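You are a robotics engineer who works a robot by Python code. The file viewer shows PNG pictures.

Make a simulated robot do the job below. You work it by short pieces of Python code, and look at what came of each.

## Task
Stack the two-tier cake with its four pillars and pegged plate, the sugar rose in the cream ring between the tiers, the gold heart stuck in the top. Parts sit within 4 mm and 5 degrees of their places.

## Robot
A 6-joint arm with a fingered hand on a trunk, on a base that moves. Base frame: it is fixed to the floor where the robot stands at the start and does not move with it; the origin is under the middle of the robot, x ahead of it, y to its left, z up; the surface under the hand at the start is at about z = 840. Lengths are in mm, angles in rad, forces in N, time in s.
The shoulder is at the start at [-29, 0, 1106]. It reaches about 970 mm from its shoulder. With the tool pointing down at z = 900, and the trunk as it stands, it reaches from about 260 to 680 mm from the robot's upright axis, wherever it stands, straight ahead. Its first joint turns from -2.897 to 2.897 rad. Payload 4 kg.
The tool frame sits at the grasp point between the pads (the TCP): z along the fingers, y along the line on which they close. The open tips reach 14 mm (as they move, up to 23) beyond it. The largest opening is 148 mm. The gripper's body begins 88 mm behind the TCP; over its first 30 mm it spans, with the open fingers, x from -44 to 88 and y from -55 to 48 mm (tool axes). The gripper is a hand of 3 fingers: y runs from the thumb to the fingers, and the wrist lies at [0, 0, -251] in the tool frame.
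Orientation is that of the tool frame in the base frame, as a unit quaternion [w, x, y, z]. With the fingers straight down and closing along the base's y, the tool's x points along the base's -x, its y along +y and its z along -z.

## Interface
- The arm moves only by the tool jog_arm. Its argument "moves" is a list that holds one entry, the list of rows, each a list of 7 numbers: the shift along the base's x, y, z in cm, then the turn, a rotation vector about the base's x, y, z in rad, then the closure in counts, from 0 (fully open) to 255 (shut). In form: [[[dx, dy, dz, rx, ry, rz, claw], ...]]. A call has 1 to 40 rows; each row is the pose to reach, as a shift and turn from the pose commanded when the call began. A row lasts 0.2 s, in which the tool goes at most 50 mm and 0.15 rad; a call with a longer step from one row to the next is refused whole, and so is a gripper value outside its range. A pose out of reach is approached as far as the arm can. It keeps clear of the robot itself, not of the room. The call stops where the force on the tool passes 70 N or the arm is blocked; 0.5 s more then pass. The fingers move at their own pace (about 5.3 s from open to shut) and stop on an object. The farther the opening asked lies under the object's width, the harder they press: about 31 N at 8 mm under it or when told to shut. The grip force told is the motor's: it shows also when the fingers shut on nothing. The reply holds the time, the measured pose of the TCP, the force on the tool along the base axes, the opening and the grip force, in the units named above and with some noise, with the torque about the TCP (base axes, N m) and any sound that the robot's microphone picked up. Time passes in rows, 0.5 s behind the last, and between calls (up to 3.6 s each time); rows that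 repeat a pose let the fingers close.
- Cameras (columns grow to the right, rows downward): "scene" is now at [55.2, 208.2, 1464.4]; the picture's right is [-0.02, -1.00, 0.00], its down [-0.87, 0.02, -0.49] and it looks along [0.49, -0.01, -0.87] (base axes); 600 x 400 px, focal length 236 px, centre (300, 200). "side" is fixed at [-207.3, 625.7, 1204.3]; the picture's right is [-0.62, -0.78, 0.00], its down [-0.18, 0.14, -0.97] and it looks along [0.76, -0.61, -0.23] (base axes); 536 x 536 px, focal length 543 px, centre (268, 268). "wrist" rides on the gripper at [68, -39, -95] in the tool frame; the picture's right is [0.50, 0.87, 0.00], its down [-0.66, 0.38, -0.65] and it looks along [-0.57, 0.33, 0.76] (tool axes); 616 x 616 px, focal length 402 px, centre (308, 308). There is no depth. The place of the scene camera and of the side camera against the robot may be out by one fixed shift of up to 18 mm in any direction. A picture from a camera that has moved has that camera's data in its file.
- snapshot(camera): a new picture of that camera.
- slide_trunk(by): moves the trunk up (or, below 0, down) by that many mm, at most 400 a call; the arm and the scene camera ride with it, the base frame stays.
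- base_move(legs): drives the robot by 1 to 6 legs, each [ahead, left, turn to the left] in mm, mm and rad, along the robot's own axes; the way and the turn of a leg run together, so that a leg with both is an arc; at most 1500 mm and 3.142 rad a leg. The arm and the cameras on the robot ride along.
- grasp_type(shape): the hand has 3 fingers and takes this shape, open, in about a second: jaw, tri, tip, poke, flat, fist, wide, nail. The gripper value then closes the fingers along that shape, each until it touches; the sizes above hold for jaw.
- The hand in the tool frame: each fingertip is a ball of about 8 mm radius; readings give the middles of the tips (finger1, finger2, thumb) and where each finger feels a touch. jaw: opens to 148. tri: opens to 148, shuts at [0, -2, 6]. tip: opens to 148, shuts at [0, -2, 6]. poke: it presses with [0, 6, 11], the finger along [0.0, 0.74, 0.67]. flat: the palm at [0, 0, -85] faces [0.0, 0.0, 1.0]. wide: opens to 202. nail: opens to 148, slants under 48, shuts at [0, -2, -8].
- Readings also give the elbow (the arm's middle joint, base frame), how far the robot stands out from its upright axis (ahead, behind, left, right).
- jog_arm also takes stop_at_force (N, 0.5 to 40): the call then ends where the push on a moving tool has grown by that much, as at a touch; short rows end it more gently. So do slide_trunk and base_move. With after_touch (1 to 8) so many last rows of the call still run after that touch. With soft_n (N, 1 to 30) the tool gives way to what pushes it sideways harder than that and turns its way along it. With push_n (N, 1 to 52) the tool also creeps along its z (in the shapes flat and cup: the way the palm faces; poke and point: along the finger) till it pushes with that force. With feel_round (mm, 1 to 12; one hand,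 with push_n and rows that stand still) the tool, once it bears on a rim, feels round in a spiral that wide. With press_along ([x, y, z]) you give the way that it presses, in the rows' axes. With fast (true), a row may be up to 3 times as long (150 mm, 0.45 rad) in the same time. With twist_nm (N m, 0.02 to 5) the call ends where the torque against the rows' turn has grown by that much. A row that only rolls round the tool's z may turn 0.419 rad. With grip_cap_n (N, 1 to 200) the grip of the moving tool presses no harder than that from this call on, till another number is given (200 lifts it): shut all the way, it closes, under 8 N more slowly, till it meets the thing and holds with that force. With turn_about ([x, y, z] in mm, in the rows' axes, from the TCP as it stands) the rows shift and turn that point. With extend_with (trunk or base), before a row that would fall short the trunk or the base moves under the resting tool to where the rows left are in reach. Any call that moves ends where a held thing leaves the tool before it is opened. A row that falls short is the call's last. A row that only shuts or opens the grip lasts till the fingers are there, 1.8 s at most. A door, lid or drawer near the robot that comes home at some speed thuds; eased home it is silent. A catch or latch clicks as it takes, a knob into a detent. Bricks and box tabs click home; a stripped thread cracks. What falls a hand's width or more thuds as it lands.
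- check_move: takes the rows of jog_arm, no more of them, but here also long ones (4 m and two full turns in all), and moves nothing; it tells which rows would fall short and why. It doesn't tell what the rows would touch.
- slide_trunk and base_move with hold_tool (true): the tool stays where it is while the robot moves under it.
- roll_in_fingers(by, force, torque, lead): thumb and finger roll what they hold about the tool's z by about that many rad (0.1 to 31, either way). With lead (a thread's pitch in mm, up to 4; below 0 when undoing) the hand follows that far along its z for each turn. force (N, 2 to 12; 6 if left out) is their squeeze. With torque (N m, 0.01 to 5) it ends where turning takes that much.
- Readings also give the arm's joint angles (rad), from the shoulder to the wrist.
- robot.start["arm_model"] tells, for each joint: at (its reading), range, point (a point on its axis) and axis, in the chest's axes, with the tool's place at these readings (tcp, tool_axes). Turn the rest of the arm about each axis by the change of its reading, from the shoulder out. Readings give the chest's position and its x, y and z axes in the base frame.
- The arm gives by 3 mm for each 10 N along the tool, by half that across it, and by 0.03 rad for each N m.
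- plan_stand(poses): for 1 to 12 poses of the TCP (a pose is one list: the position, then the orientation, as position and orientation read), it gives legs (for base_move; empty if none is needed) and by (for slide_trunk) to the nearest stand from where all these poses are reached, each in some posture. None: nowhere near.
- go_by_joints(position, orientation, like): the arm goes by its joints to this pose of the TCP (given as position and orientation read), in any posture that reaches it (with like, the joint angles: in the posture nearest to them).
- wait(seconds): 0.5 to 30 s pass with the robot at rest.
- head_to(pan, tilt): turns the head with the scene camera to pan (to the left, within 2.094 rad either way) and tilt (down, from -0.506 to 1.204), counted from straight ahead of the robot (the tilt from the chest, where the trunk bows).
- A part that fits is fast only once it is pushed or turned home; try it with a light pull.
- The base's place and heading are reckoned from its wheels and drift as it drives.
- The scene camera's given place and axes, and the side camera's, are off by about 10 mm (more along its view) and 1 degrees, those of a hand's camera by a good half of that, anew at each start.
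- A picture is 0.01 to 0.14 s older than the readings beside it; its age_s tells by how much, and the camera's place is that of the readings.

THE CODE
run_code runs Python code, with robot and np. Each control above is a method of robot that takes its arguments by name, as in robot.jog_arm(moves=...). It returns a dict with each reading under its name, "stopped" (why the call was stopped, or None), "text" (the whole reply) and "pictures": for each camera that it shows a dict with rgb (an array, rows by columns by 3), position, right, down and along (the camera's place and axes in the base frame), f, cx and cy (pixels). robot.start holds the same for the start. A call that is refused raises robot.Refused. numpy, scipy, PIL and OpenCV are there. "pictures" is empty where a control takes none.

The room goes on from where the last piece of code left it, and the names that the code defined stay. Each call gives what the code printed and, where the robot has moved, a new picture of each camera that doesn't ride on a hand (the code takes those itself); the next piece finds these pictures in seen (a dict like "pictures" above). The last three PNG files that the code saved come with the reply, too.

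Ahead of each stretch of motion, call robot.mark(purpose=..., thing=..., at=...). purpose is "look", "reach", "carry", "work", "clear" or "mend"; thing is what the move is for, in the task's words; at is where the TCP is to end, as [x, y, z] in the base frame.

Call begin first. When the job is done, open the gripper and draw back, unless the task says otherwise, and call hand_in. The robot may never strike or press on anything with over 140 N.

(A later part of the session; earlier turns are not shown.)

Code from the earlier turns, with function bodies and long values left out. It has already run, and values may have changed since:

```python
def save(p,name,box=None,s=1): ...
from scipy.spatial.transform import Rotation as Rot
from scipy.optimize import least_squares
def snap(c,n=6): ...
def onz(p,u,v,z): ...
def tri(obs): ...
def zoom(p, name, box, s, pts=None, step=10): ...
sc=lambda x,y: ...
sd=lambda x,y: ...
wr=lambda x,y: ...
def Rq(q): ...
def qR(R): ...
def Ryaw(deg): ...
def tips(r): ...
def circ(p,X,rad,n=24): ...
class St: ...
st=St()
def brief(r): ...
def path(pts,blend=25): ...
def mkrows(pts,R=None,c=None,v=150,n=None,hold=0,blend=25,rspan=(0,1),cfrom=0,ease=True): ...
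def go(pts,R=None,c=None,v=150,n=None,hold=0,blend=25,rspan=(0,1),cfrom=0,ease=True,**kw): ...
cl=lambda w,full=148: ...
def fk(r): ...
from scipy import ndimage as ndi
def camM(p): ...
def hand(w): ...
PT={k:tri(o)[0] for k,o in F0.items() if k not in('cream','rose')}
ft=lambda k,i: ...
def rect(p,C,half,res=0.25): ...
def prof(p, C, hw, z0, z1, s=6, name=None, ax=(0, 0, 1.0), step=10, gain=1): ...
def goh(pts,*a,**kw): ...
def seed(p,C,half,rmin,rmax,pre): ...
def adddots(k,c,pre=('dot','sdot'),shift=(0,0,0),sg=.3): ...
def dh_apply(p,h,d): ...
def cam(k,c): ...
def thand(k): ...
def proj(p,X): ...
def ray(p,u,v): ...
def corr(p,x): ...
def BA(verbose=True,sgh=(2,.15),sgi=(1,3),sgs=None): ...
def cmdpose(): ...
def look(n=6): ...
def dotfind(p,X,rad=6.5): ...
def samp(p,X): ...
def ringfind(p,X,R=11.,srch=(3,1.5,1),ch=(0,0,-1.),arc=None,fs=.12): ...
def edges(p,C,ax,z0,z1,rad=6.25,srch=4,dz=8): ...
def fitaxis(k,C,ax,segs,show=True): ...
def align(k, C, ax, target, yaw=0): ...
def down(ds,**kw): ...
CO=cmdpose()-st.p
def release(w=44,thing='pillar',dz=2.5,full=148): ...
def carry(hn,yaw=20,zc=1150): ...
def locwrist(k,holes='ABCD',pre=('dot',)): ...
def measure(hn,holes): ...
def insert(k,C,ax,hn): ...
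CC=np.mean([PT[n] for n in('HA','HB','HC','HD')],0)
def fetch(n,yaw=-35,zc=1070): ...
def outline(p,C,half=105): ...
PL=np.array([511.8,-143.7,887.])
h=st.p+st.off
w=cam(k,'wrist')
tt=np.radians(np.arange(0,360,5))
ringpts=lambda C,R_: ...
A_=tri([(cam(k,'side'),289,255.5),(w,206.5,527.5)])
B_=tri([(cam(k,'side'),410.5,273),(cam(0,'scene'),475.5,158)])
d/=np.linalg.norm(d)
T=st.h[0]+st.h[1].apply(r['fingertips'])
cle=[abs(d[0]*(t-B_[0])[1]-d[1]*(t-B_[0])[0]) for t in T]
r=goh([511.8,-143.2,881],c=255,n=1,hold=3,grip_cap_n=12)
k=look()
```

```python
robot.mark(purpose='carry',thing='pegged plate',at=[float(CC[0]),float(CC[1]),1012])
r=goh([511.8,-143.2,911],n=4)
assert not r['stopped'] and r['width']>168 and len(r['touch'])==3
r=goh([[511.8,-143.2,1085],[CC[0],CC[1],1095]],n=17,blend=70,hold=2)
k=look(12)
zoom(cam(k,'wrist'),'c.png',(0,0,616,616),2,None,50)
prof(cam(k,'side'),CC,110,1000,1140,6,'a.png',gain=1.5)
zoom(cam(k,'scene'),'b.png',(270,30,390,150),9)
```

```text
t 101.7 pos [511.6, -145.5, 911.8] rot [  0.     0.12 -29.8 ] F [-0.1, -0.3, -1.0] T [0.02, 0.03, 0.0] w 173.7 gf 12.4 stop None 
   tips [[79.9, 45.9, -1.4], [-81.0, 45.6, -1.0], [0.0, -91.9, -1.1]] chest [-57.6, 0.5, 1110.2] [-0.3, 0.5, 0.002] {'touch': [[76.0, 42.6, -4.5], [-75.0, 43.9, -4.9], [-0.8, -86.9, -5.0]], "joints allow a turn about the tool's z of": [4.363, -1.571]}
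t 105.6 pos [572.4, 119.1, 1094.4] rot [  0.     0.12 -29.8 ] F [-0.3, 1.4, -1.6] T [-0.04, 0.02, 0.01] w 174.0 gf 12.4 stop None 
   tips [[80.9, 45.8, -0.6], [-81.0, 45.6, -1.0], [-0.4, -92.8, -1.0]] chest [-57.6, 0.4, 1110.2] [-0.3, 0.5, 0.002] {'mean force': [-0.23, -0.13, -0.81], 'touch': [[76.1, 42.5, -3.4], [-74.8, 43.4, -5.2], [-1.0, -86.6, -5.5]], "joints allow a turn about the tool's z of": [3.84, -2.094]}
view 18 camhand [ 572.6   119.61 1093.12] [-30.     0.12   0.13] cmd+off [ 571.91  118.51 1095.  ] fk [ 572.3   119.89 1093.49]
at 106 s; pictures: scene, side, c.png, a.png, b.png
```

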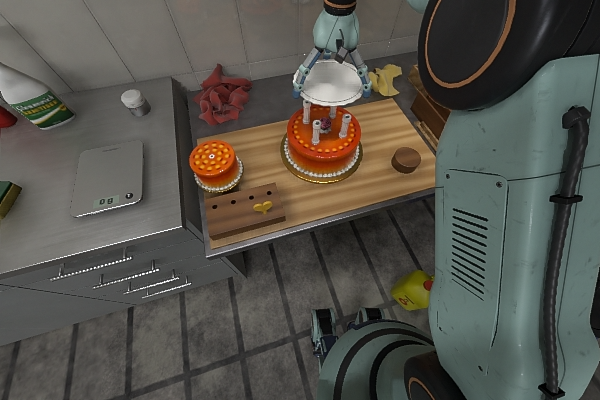

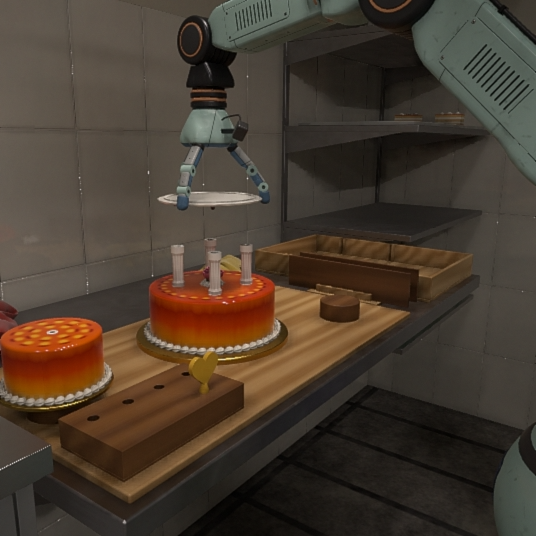

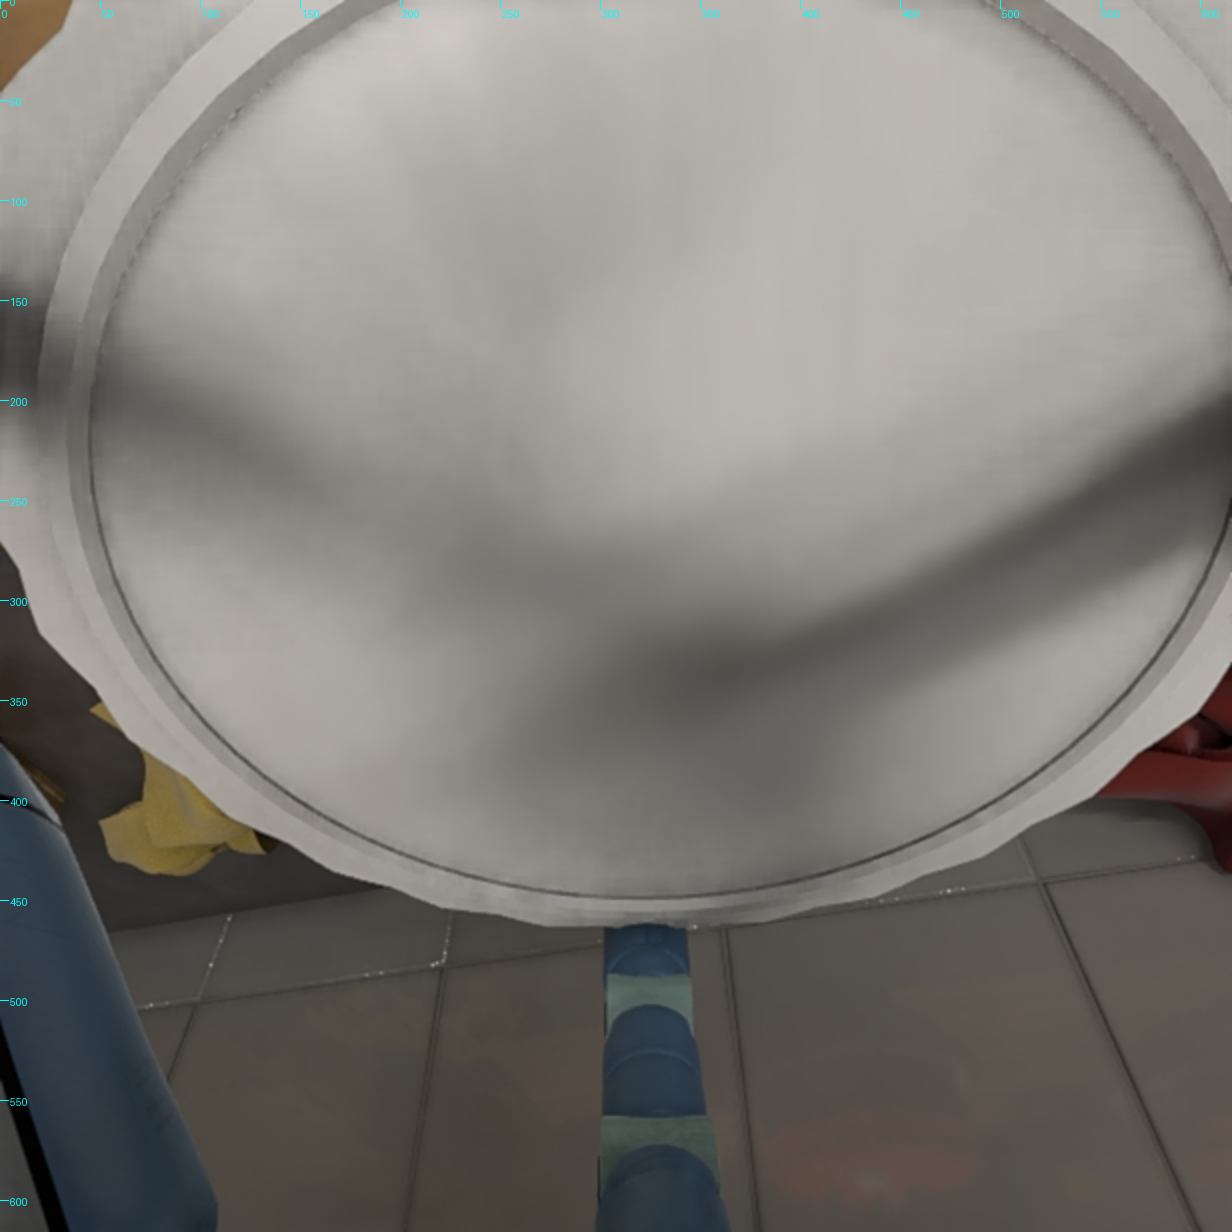

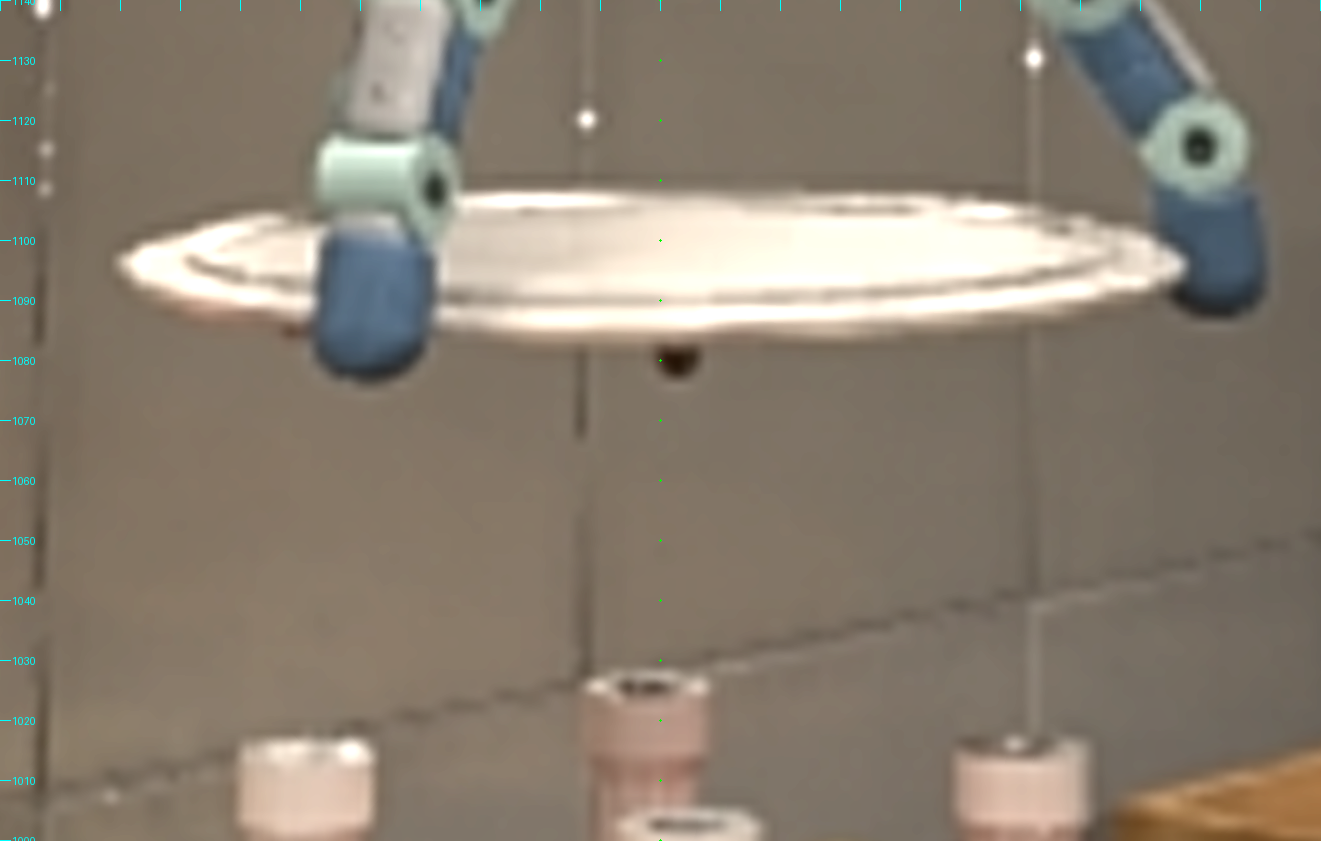

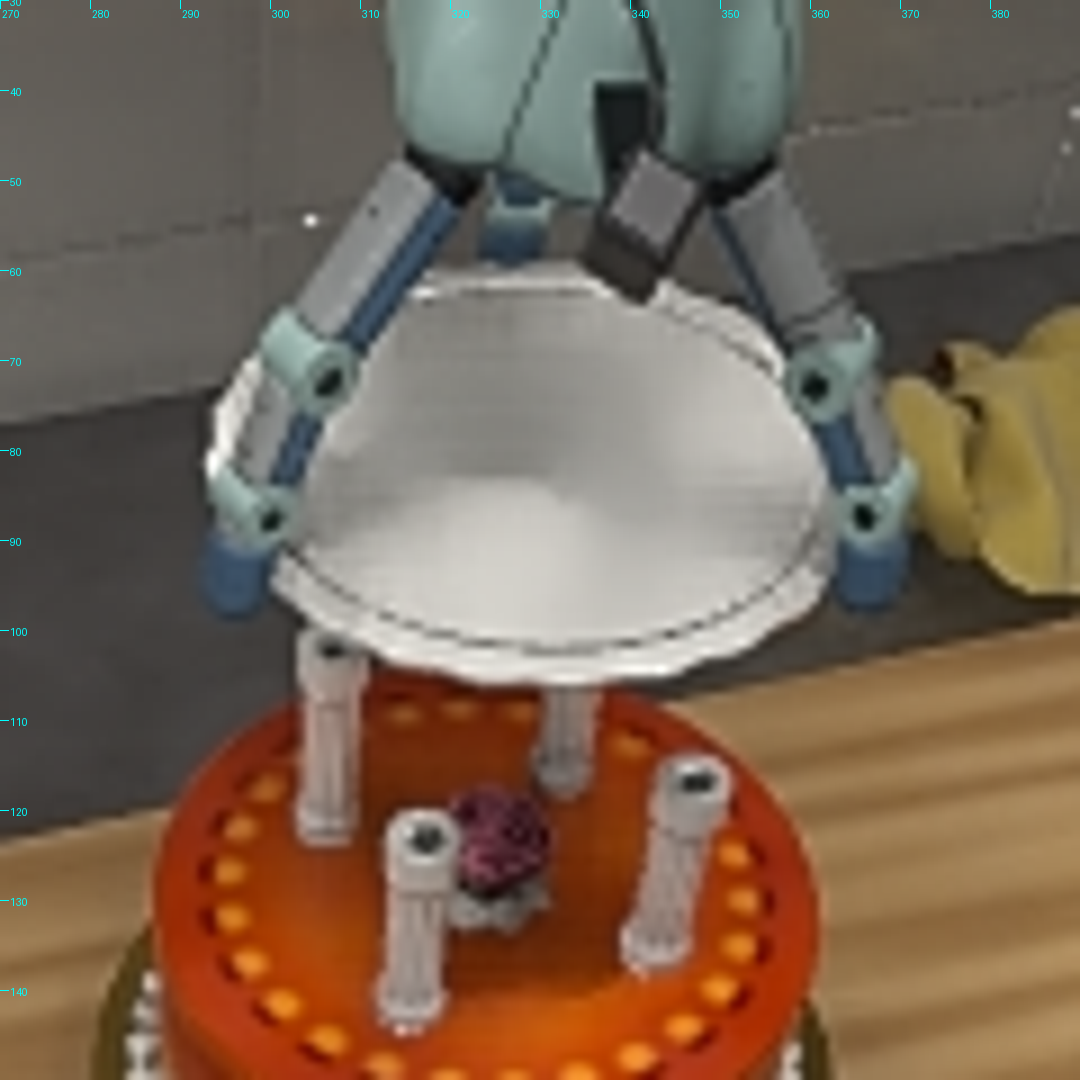

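```python
def rimpts(x,th,R=88.2,A=1.3,dz=0):
    rr=R+A*np.cos(24*(th-np.radians(x[5])));P=np.stack([rr*np.cos(th),rr*np.sin(th),0*th+dz],-1)
    return x[:3]+Rot.from_rotvec(np.radians([x[3],x[4],0])).apply(P)
def rimedges(p,x,sr,dz=0,arc=None):
    th=np.radians(np.arange(0,360,1.5) if arc is None else arc);Q=Rot.from_rotvec(np.radians([x[3],x[4],0]));U=Q.apply(np.stack([np.cos(th),np.sin(th),0*th],-1))
    rs=np.arange(88-sr-1,88+sr+1,.1);X=x[:3]+[0,0,dz]+U[:,None]*rs[None,:,None];im=samp(p,X).mean(-1)
    g=-ndi.gaussian_filter1d(im,3,axis=1,order=1)[:,10:-10];i=g.argmax(1)+10;E=X[np.arange(len(th)),i];uv=proj(p,X[:,-1])
    ins=samp(p,X[:,:1])[:,0]
    ok=(uv.min(1)>3)&(uv[:,0]<2*p['cx']-3)&(g.max(1)>.3*np.median(g.max(1)))&(i>11)&(i<len(rs)-12)&(ins[:,0]>=ins[:,2]-2)&(ins[:,0]>=ins[:,1]-3)
    return E[ok]-p['position']
def fitrim(items,x0,free,RA=(88.2,1.3)):
    x=np.r_[x0,RA].astype(float)
    for sr in(5,3.5,3):
        E=[(p['position'],rimedges(p,x[:6],sr,dz,arc),dz) for p,dz,arc in items]
        def res(y):
            z=x.copy();z[free]=y;Q=Rot.from_rotvec(np.radians([z[3],z[4],0])).inv();o=[]
            for O,Dd,dz in E:
                O2=Q.apply(O-z[:3]);D2=Q.apply(Dd);P=O2+D2*((dz-O2[2])/D2[:,2])[:,None];th=np.arctan2(P[:,1],P[:,0])
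                o.append(np.hypot(P[:,0],P[:,1])-z[6]-z[7]*np.cos(24*(th-np.radians(z[5]))))
            return np.concatenate(o)
        s=least_squares(res,x[free],loss='soft_l1',f_scale=.3);x[free]=s.x
    print(x,'n',len(s.fun),'med',np.median(np.abs(s.fun)).round(2));return x
x16=fitrim([(cam(16,'wrist'),0,None)],[*PL,0,0,.5],[0,1,5,6,7])
x0_=fitrim([(cam(0,'wrist'),0,None)],[*PL,0,0,.5],[0,1,5,6,7])
print('hand',thand(k)[0])
xw=fitrim([(cam(k,'wrist'),0,None)],[572,120,1097,0,0,.5],[0,1,2,3,4,5],x16[6:])
xs=fitrim([(cam(k,'scene'),0,np.r_[np.arange(-45,-18),np.arange(10,70)]),(cam(k,'scene'),-1.5,np.arange(132,228))],np.r_[xw[:2],1097,xw[3:6]],[0,1,5,6],x16[6:])
Sx=cam(16,'scene');Dx=cam(16,'side')
TOP={}
for n,a,b in[('HA',(282,259.5),(339.5,209)),('HB',(462,221),(466,178)),('HC',(392,100),(321,157)),('HD',(223,132),(190,183))]:
    TOP[n],e=tri([(Sx,270+a[0]/6,80+a[1]/6),(Dx,130+b[0]/4,200+b[1]/4)]);print(n,TOP[n],TOP[n]-PT[n],np.ravel(e))
for kk,n in[(10,'HB'),(14,'HC')]:
    X,R_=ringfind(cam(kk,'wrist'),np.r_[PT[n][:2],1015]);print(kk,n,X-PT[n],R_,ringfind.q)
```

```text
[ 511.15 -143.17  887.      0.      0.      0.76   88.27    0.84] n 179 med 0.07
[ 511.49 -144.45  887.      0.      0.      0.61   87.97    0.84] n 221 med 0.11
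hand [ 572.39  119.81 1093.38]
[ 573.03  120.06 1097.41   -0.5     0.26    1.19   88.27    0.84] n 113 med 0.09
[ 573.49  119.76 1097.     -0.5     0.26    1.37   87.98    0.84] n 125 med 0.4
HA [ 517.58  147.52 1015.99] [-2.14 -0.31 71.31] [ 0.09  0.1  -0.18 -0.1 ]
HB [ 540.24   67.07 1015.98] [-2.24  0.85 71.26] [ 0.04  0.05 -0.09 -0.05]
HC [ 621.14   90.36 1015.6 ] [-3.08  1.09 70.98] [ 0.01  0.01 -0.02 -0.01]
HD [ 599.53  170.28 1016.06] [-1.7  -0.44 71.4 ] [-0.03 -0.03  0.05  0.03]
10 HB [ 0.08 -0.11 70.28] 11.191759999071458 0.8352941176470589
14 HC [-0.65  0.6  70.38] 11.185200934457502 0.9090909090909091
at 106 s; pictures: none, as the robot has not moved
```

```python
axp=Rot.from_rotvec(np.radians([-.5,.26,0])).apply([0,0,1.])
p,R=align(k,np.array([573.1,120.0,1097.4]),axp,[CC[0],CC[1],1097.4-62],yaw=-.4);print(p-st.p)
r=go(p,R=R,n=6,hold=1)
k=look(12)
print('hand',thand(k)[0])
xw=fitrim([(cam(k,'wrist'),0,None)],[572,119,1035.4,0,0,.7],[0,1,2,3,4,5],x16[6:])
xs=fitrim([(cam(k,'scene'),0,np.r_[np.arange(-45,-18),np.arange(10,70)]),(cam(k,'scene'),-1.5,np.arange(132,228))],xw[:6],[0,1,5,6],x16[6:])
prof(cam(k,'side'),CC,110,940,1070,6,'a.png',gain=1.3)
zoom(cam(k,'scene'),'b.png',(270,50,390,160),9)
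```

```text
[ -1.17  -1.45 -62.  ]
t 107.1 pos [569.9, 116.2, 1034.1] rot [  0.81  -0.23 -30.38] F [-0.4, 0.5, -1.2] T [0.01, -0.02, 0.04] w 174.5 gf 11.6 stop None 
   tips [[80.9, 45.8, -0.6], [-81.0, 45.6, -1.0], [0.5, -93.1, -2.5]] chest [-57.5, 0.4, 1110.2] [-0.3, 0.5, 0.002] {'touch': [[75.5, 43.1, -3.6], [-75.5, 43.5, -4.1], [-0.7, -86.7, -4.7]], "joints allow a turn about the tool's z of": [3.84, -2.094]}
view 19 camhand [ 571.8   116.81 1031.06] [-30.46   0.63  -0.41] cmd+off [ 570.74  117.06 1033.  ] fk [ 570.15  117.12 1032.15]
hand [ 570.65  117.03 1031.83]
[ 571.47  117.03 1035.93   -0.4     0.07    0.48   88.27    0.84] n 112 med 0.09
[ 571.95  117.16 1035.93   -0.4     0.07   -0.22   88.22    0.84] n 130 med 0.39
at 107 s; pictures: scene, side, a.png, b.png
```

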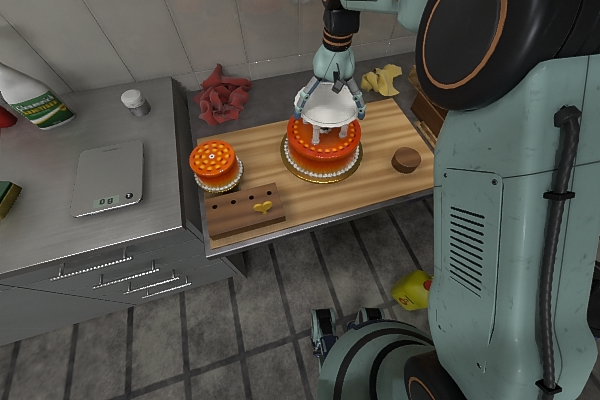

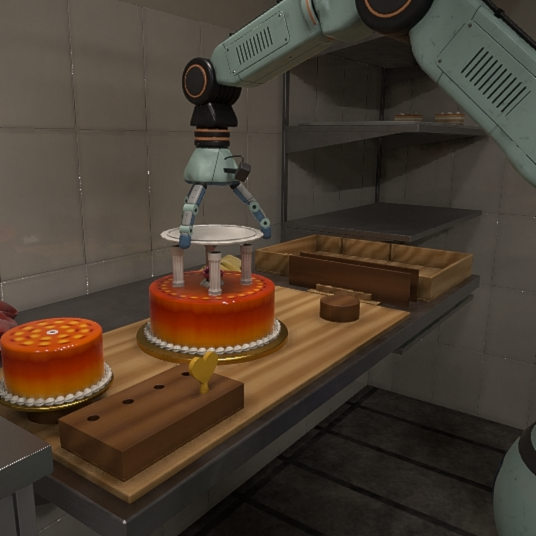

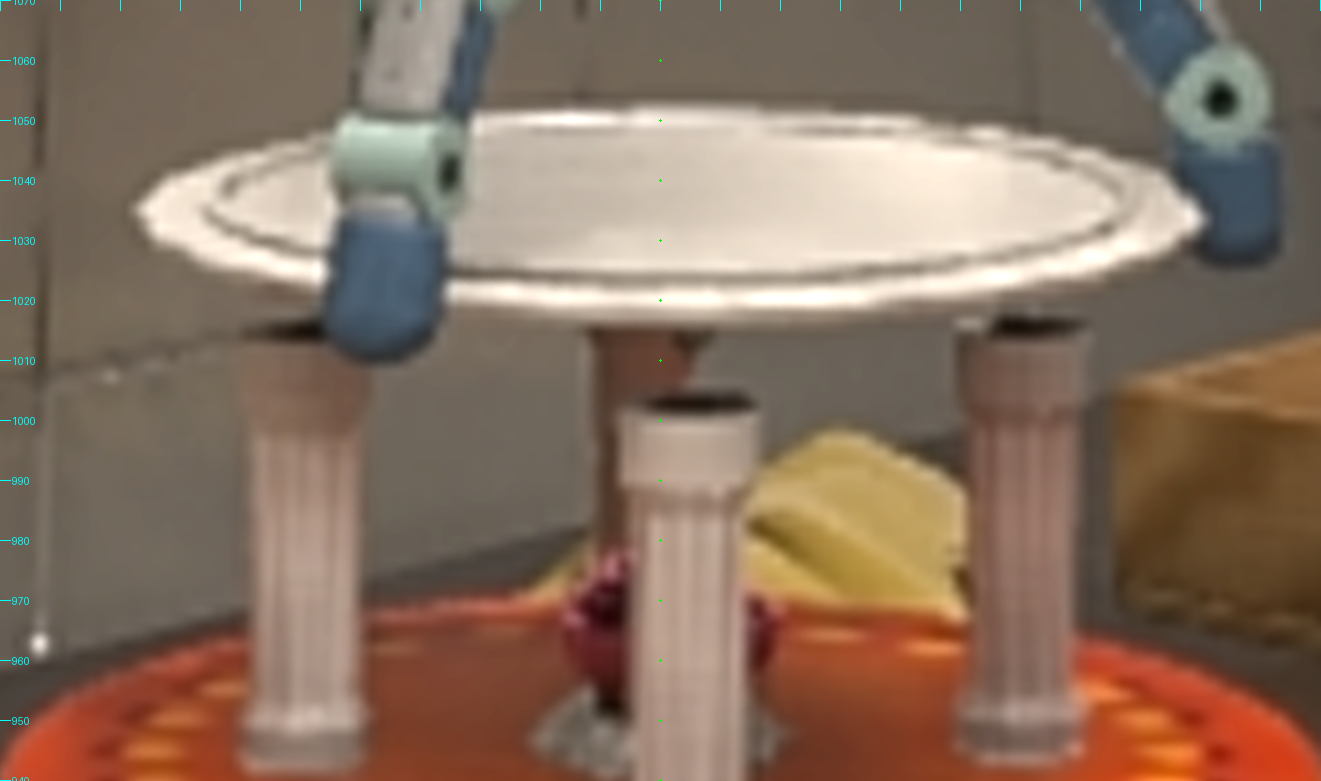

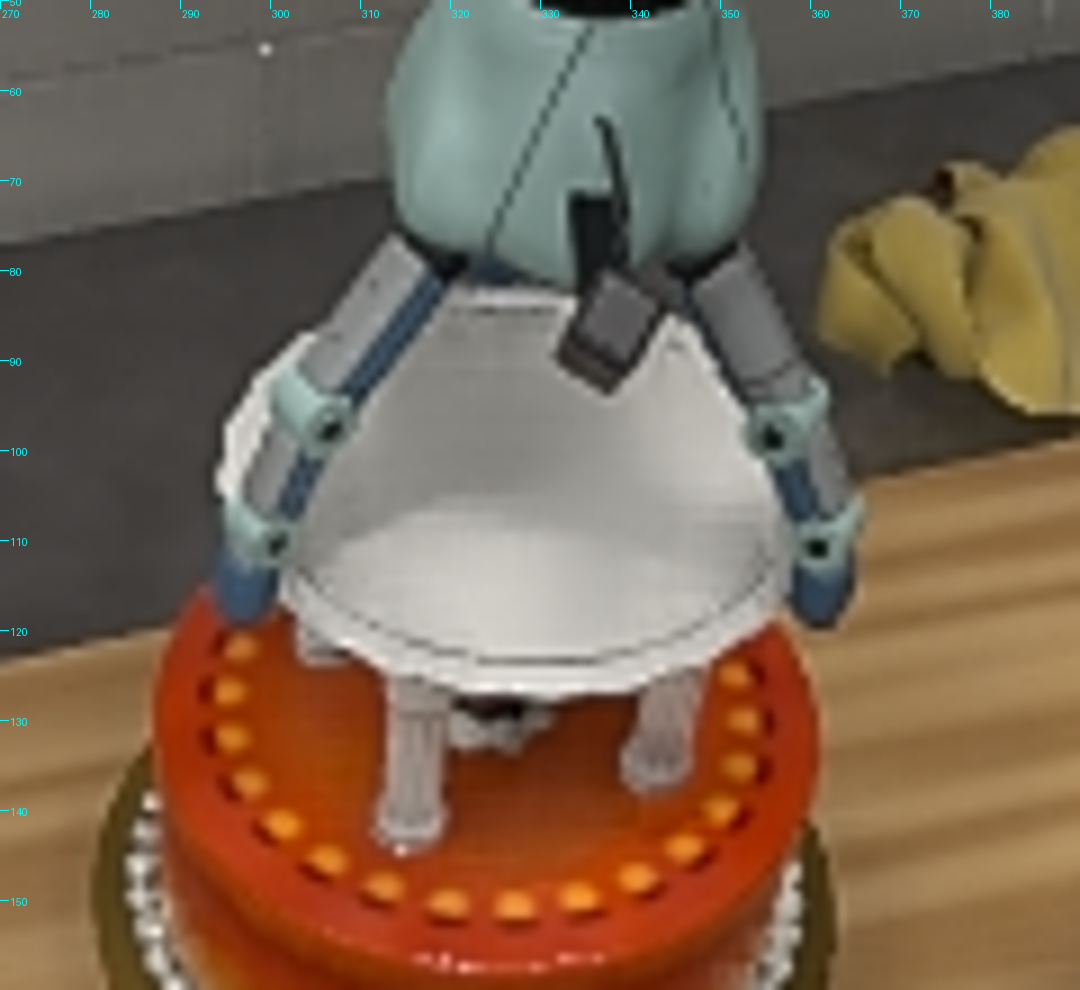

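```python
def down(ds,xy=(0,0),**kw):
    rows=[[xy[0]/10,xy[1]/10,-float(d)/10,0,0,0,float(st.c)] for d in ds]
    r=robot.jog_arm(moves=[rows],**kw);st.r=r
    if r['stopped']: st.p=cmdpose()-CO
    else: st.p=st.p+[xy[0],xy[1],-ds[-1]]
    brief(r);print('   cmd',st.p);return r
robot.mark(purpose='work',thing='pegged plate',at=[float(CC[0]),float(CC[1]),1014])
r=down([3,6,8,10,12,14,15.5,17,18.5,20,21],xy=(.1,.8),stop_at_force=5)
k=look(12)
print('hand',thand(k)[0])
xw=fitrim([(cam(k,'wrist'),0,None)],[572,119,thand(k)[0][2]+4,0,0,.7],[0,1,2,3,4,5],x16[6:])
prof(cam(k,'side'),CC,110,940,1070,6,'a.png',gain=1.3)
zoom(cam(k,'scene'),'b.png',(270,50,390,160),9)
```

```text
t 110.3 pos [571.0, 116.3, 1016.3] rot [  0.81  -0.23 -30.38] F [1.1, 0.8, 1.3] T [0.02, 0.07, -0.01] w 174.4 gf 11.9 stop stopped in row 11: the force on the tool changed by as much as was asked; the commanded pose now lies on the row's line, as far along as the tool got 
   tips [[81.3, 45.9, -2.3], [-81.0, 45.6, -1.0], [0.5, -93.1, -2.5]] chest [-57.8, 0.4, 1110.2] [-0.3, 0.5, 0.002] {'touch': [[76.2, 41.9, -4.8], [-74.4, 42.9, -5.1], [-0.9, -86.6, -6.0]], "joints allow a turn about the tool's z of": [3.84, -2.094], 'stopped in row 11': "the force on the tool changed by as much as was asked; the commanded pose now lies on the row's line, as far along as the tool got"}
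   cmd [ 570.42  115.5  1013.74]
view 20 camhand [ 571.63  117.18 1014.01] [-30.28   0.64  -0.37] cmd+off [ 571.    118.35 1013.99] fk [ 571.8   118.58 1015.02]
hand [ 571.75  118.16 1014.71]
[ 572.14  118.25 1019.     -0.1     0.03    0.96   88.27    0.84] n 113 med 0.08
at 110 s; pictures: scene, side, a.png, b.png
```

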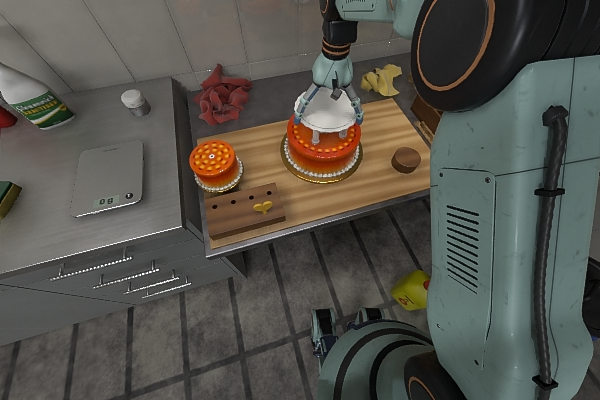

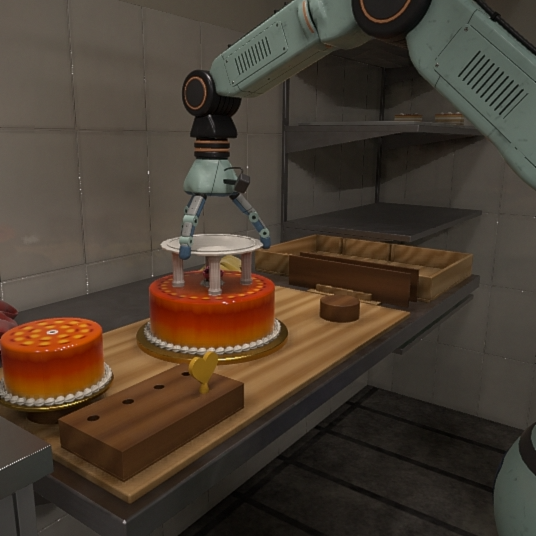

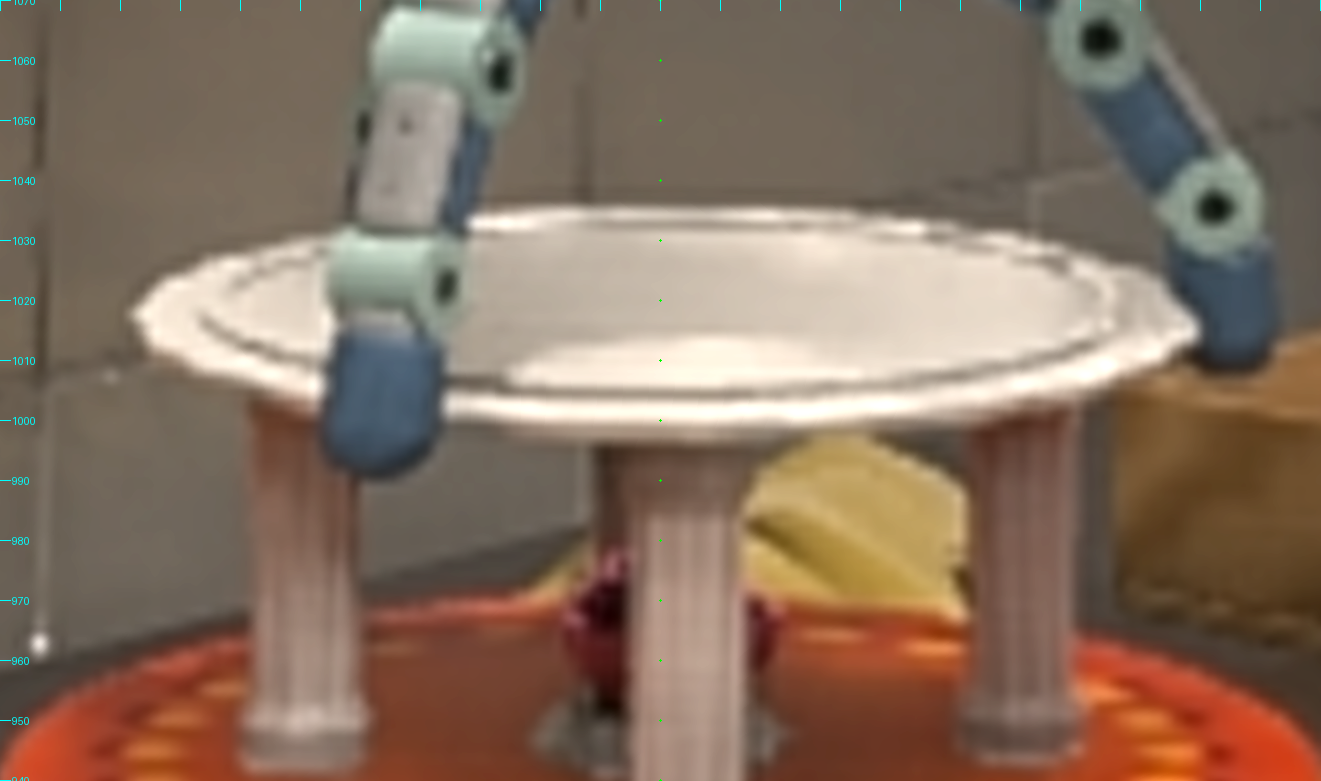

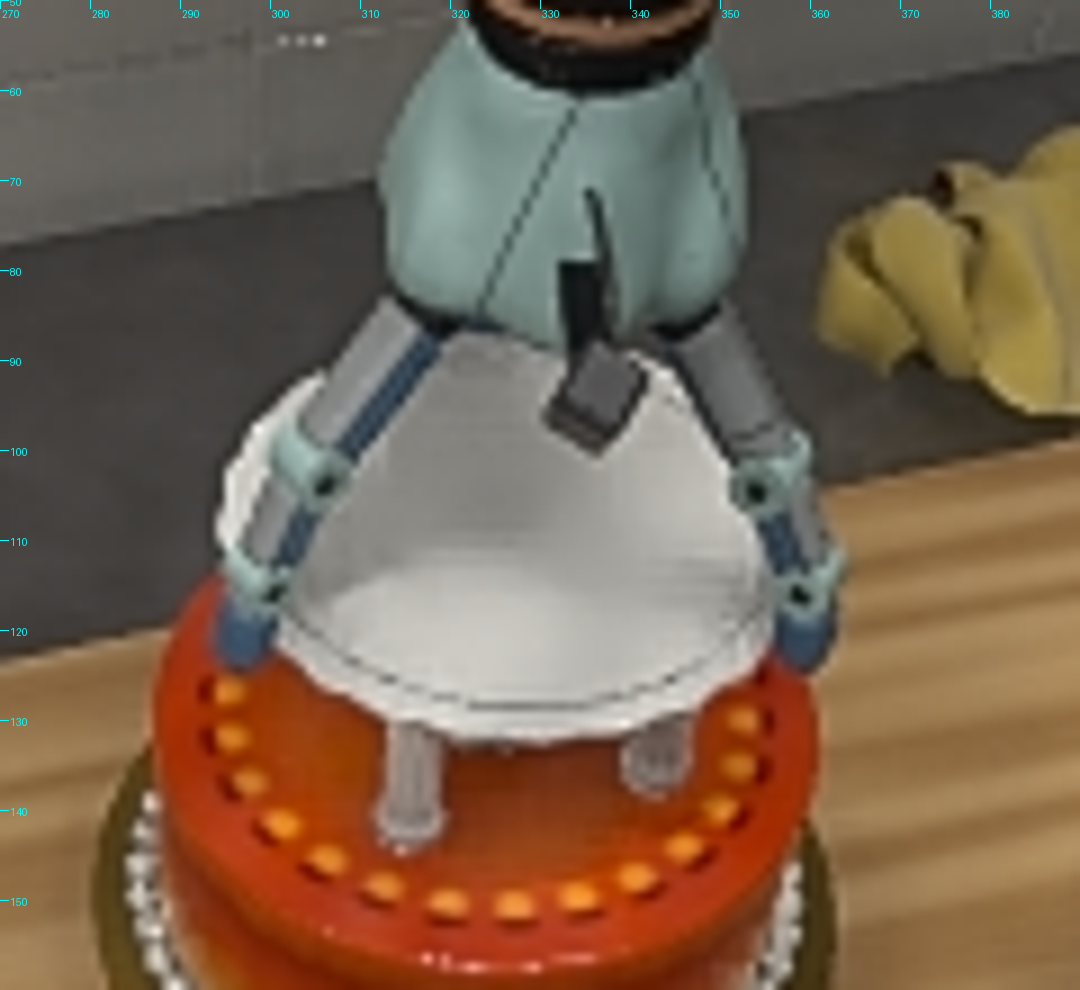

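```python
Xc,e=tri([(cam(0,'scene'),186.5,226),(cam(0,'side'),52,447)]);Xf=onz(cam(0,'scene'),172,77,Xc[2]);print('counter',Xc,Xf,e)
d=(Xf-Xc)[:2];d/=np.linalg.norm(d);print('tier centre from counter',abs(d[0]*(PT['HS']-Xc)[1]-d[1]*(PT['HS']-Xc)[0]))
PC=np.array([572.1,118.4,1019.])
r=release(196,'pegged plate',0,full=202);assert r['width']>186
HS=PT['HS'].copy();x,y=HS[:2]+[.3,1.0]
robot.mark(purpose='reach',thing='top tier',at=[float(x),float(y),943])
h=st.p+st.off
r=goh([[h[0],h[1],1075],[x,y,1075],[x,y,990]],R=Ryaw(-10),c=cl(146,202),cfrom=.3,n=15,blend=40,rspan=(.2,.8),hold=1)
k=look();locwrist(k,'',('sdot',))
w=cam(k,'wrist')
zoom(w,'c.png',(0,0,616,616),2,[proj(w,PT[n]) for n in PT if n=='HS' or n.startswith('sdot')],50)
prof(cam(k,'side'),CC,110,940,1070,6,'a.png',gain=1.3);
```

```text
counter [288.18 484.53 899.54] [889.01 661.42 899.54] [array([-0.82, -0.68]), array([2.36, 1.27])]
tier centre from counter 103.39565966088884
t 112.2 pos [571.2, 116.4, 1015.9] rot [  0.81  -0.35 -30.38] F [0.0, -0.8, 0.6] T [0.01, 0.0, -0.03] w 195.5 gf 0.1 stop None 
   tips [[92.1, 52.5, -9.3], [-92.1, 53.3, -10.6], [0.0, -106.0, -10.7]] chest [-57.6, 0.4, 1110.2] [-0.3, 0.5, 0.002] {'mean force': [-0.07, 0.11, 0.05], "joints allow a turn about the tool's z of": [3.84, -2.094]}
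t 115.5 pos [464.0, 425.9, 990.9] rot [-0.34 -0.11 -9.87] F [1.1, 0.1, 0.4] T [-0.01, 0.0, -0.02] w 146.4 gf 0.0 stop None 
   tips [[69.2, 40.1, 6.7], [-70.5, 40.7, 6.2], [-0.3, -81.3, 6.6]] chest [-57.6, 0.5, 1110.2] [-0.3, 0.5, 0.002] {"joints allow a turn about the tool's z of": [3.491, -2.269]}
view 21 camhand [463.67 428.49 988.31] [-9.86 -0.15  0.09] cmd+off [462.09 428.86 990.  ] fk [462.76 427.64 989.87]
loc [] 14 rms 0.31 true [463.41 428.03 988.8 ] true-cmd [ 1.91  2.02 -0.96]
at 116 s; pictures: scene, side, c.png, a.png
```

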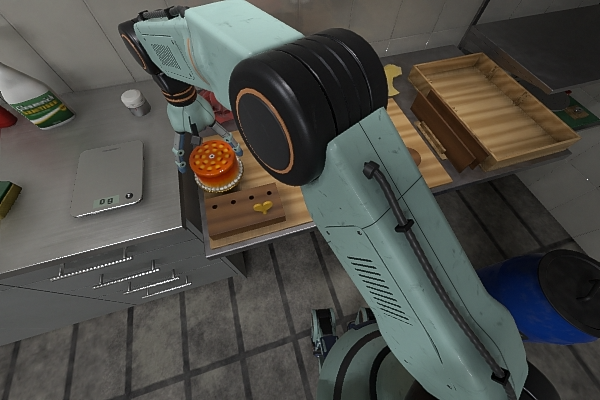

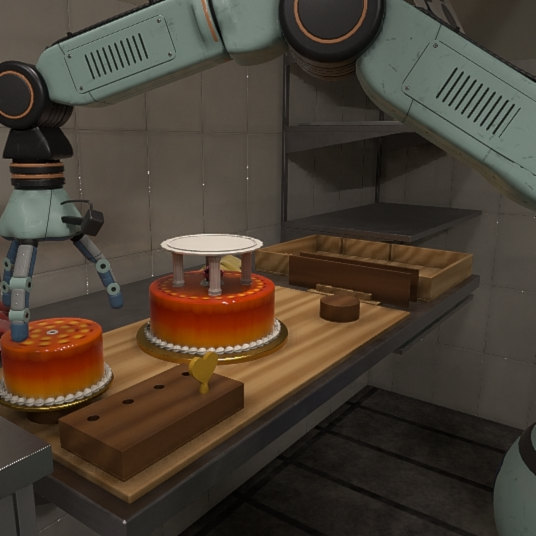

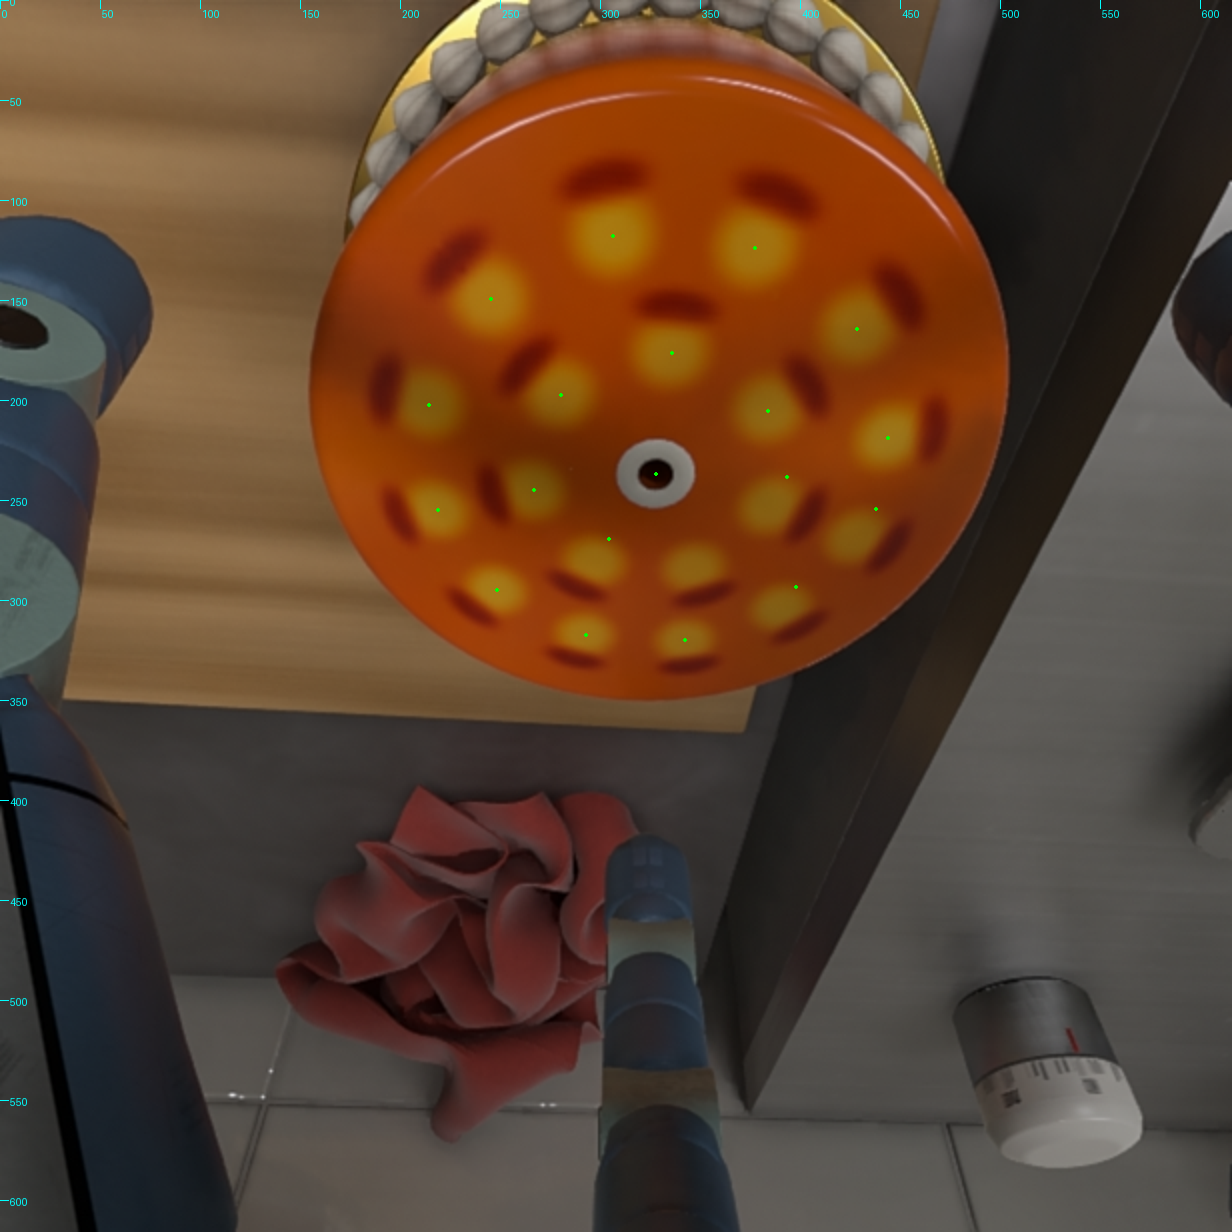

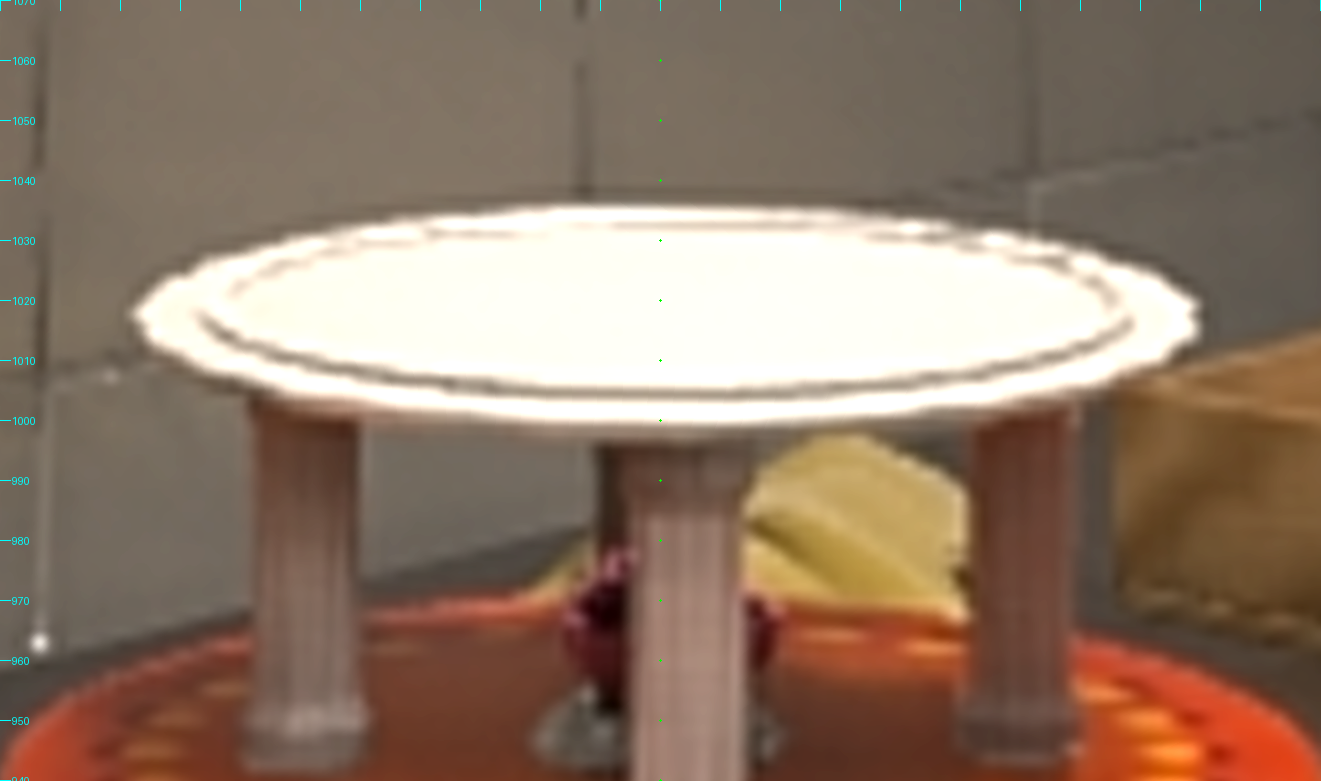

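```python
r=go(st.p+[-1.5,0,-47],n=5)
r=go(st.p,c=255,n=1,hold=3,grip_cap_n=9)
assert len(r['touch'])==3
robot.mark(purpose='carry',thing='top tier',at=[float(PC[0]),float(PC[1]),1082])
r=go(st.p+[0,0,14],n=4,hold=2)
k=look()
w=cam(k,'wrist')
zoom(w,'c.png',(0,0,616,616),2,None,50)
prof(cam(k,'side'),HS,95,850,1000,6,'a.png',gain=1.3);
```

```text
t 116.9 pos [459.0, 425.7, 943.6] rot [-0.34 -0.11 -9.87] F [0.1, 0.1, 0.2] T [0.01, 0.03, -0.03] w 146.4 gf 0.1 stop None 
   tips [[69.2, 40.1, 6.7], [-70.5, 40.7, 6.2], [-0.3, -81.3, 6.6]] chest [-57.6, 0.4, 1110.2] [-0.3, 0.5, 0.002] {"joints allow a turn about the tool's z of": [3.491, -2.269]}
t 119.5 pos [458.8, 426.0, 943.8] rot [-0.34 -0.11 -9.87] F [0.4, 0.3, 1.2] T [0.0, 0.02, 0.05] w 116.2 gf 8.9 stop None 
   tips [[54.7, 32.0, 6.1], [-57.9, 32.4, 5.4], [0.3, -64.9, 7.7]] chest [-57.7, 0.4, 1110.2] [-0.3, 0.5, 0.002] {'mean force': [-0.11, 0.1, 0.13], 'touch': [[49.8, 28.8, 6.4], [-53.9, 30.3, 6.3], [-0.3, -60.3, 5.7]], "joints allow a turn about the tool's z of": [3.491, -2.269]}
t 120.8 pos [460.8, 427.5, 956.6] rot [-0.23  0.   -9.87] F [0.2, 0.3, -4.9] T [-0.01, 0.01, -0.02] w 116.2 gf 8.6 stop None 
   tips [[54.7, 32.0, 6.1], [-57.9, 32.4, 5.4], [0.3, -64.9, 7.7]] chest [-57.4, 0.7, 1110.2] [-0.3, 0.5, 0.002] {'mean force': [-0.18, 0.16, -4.61], 'touch': [[49.6, 28.8, 6.1], [-53.1, 30.3, 5.9], [0.6, -59.2, 5.6]], "joints allow a turn about the tool's z of": [3.491, -2.269]}
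view 22 camhand [461.65 427.47 956.  ] [-9.99 -0.12 -0.04] cmd+off [460.59 428.86 957.  ] fk [460.65 428.24 956.55]
at 121 s; pictures: scene, side, c.png, a.png
```

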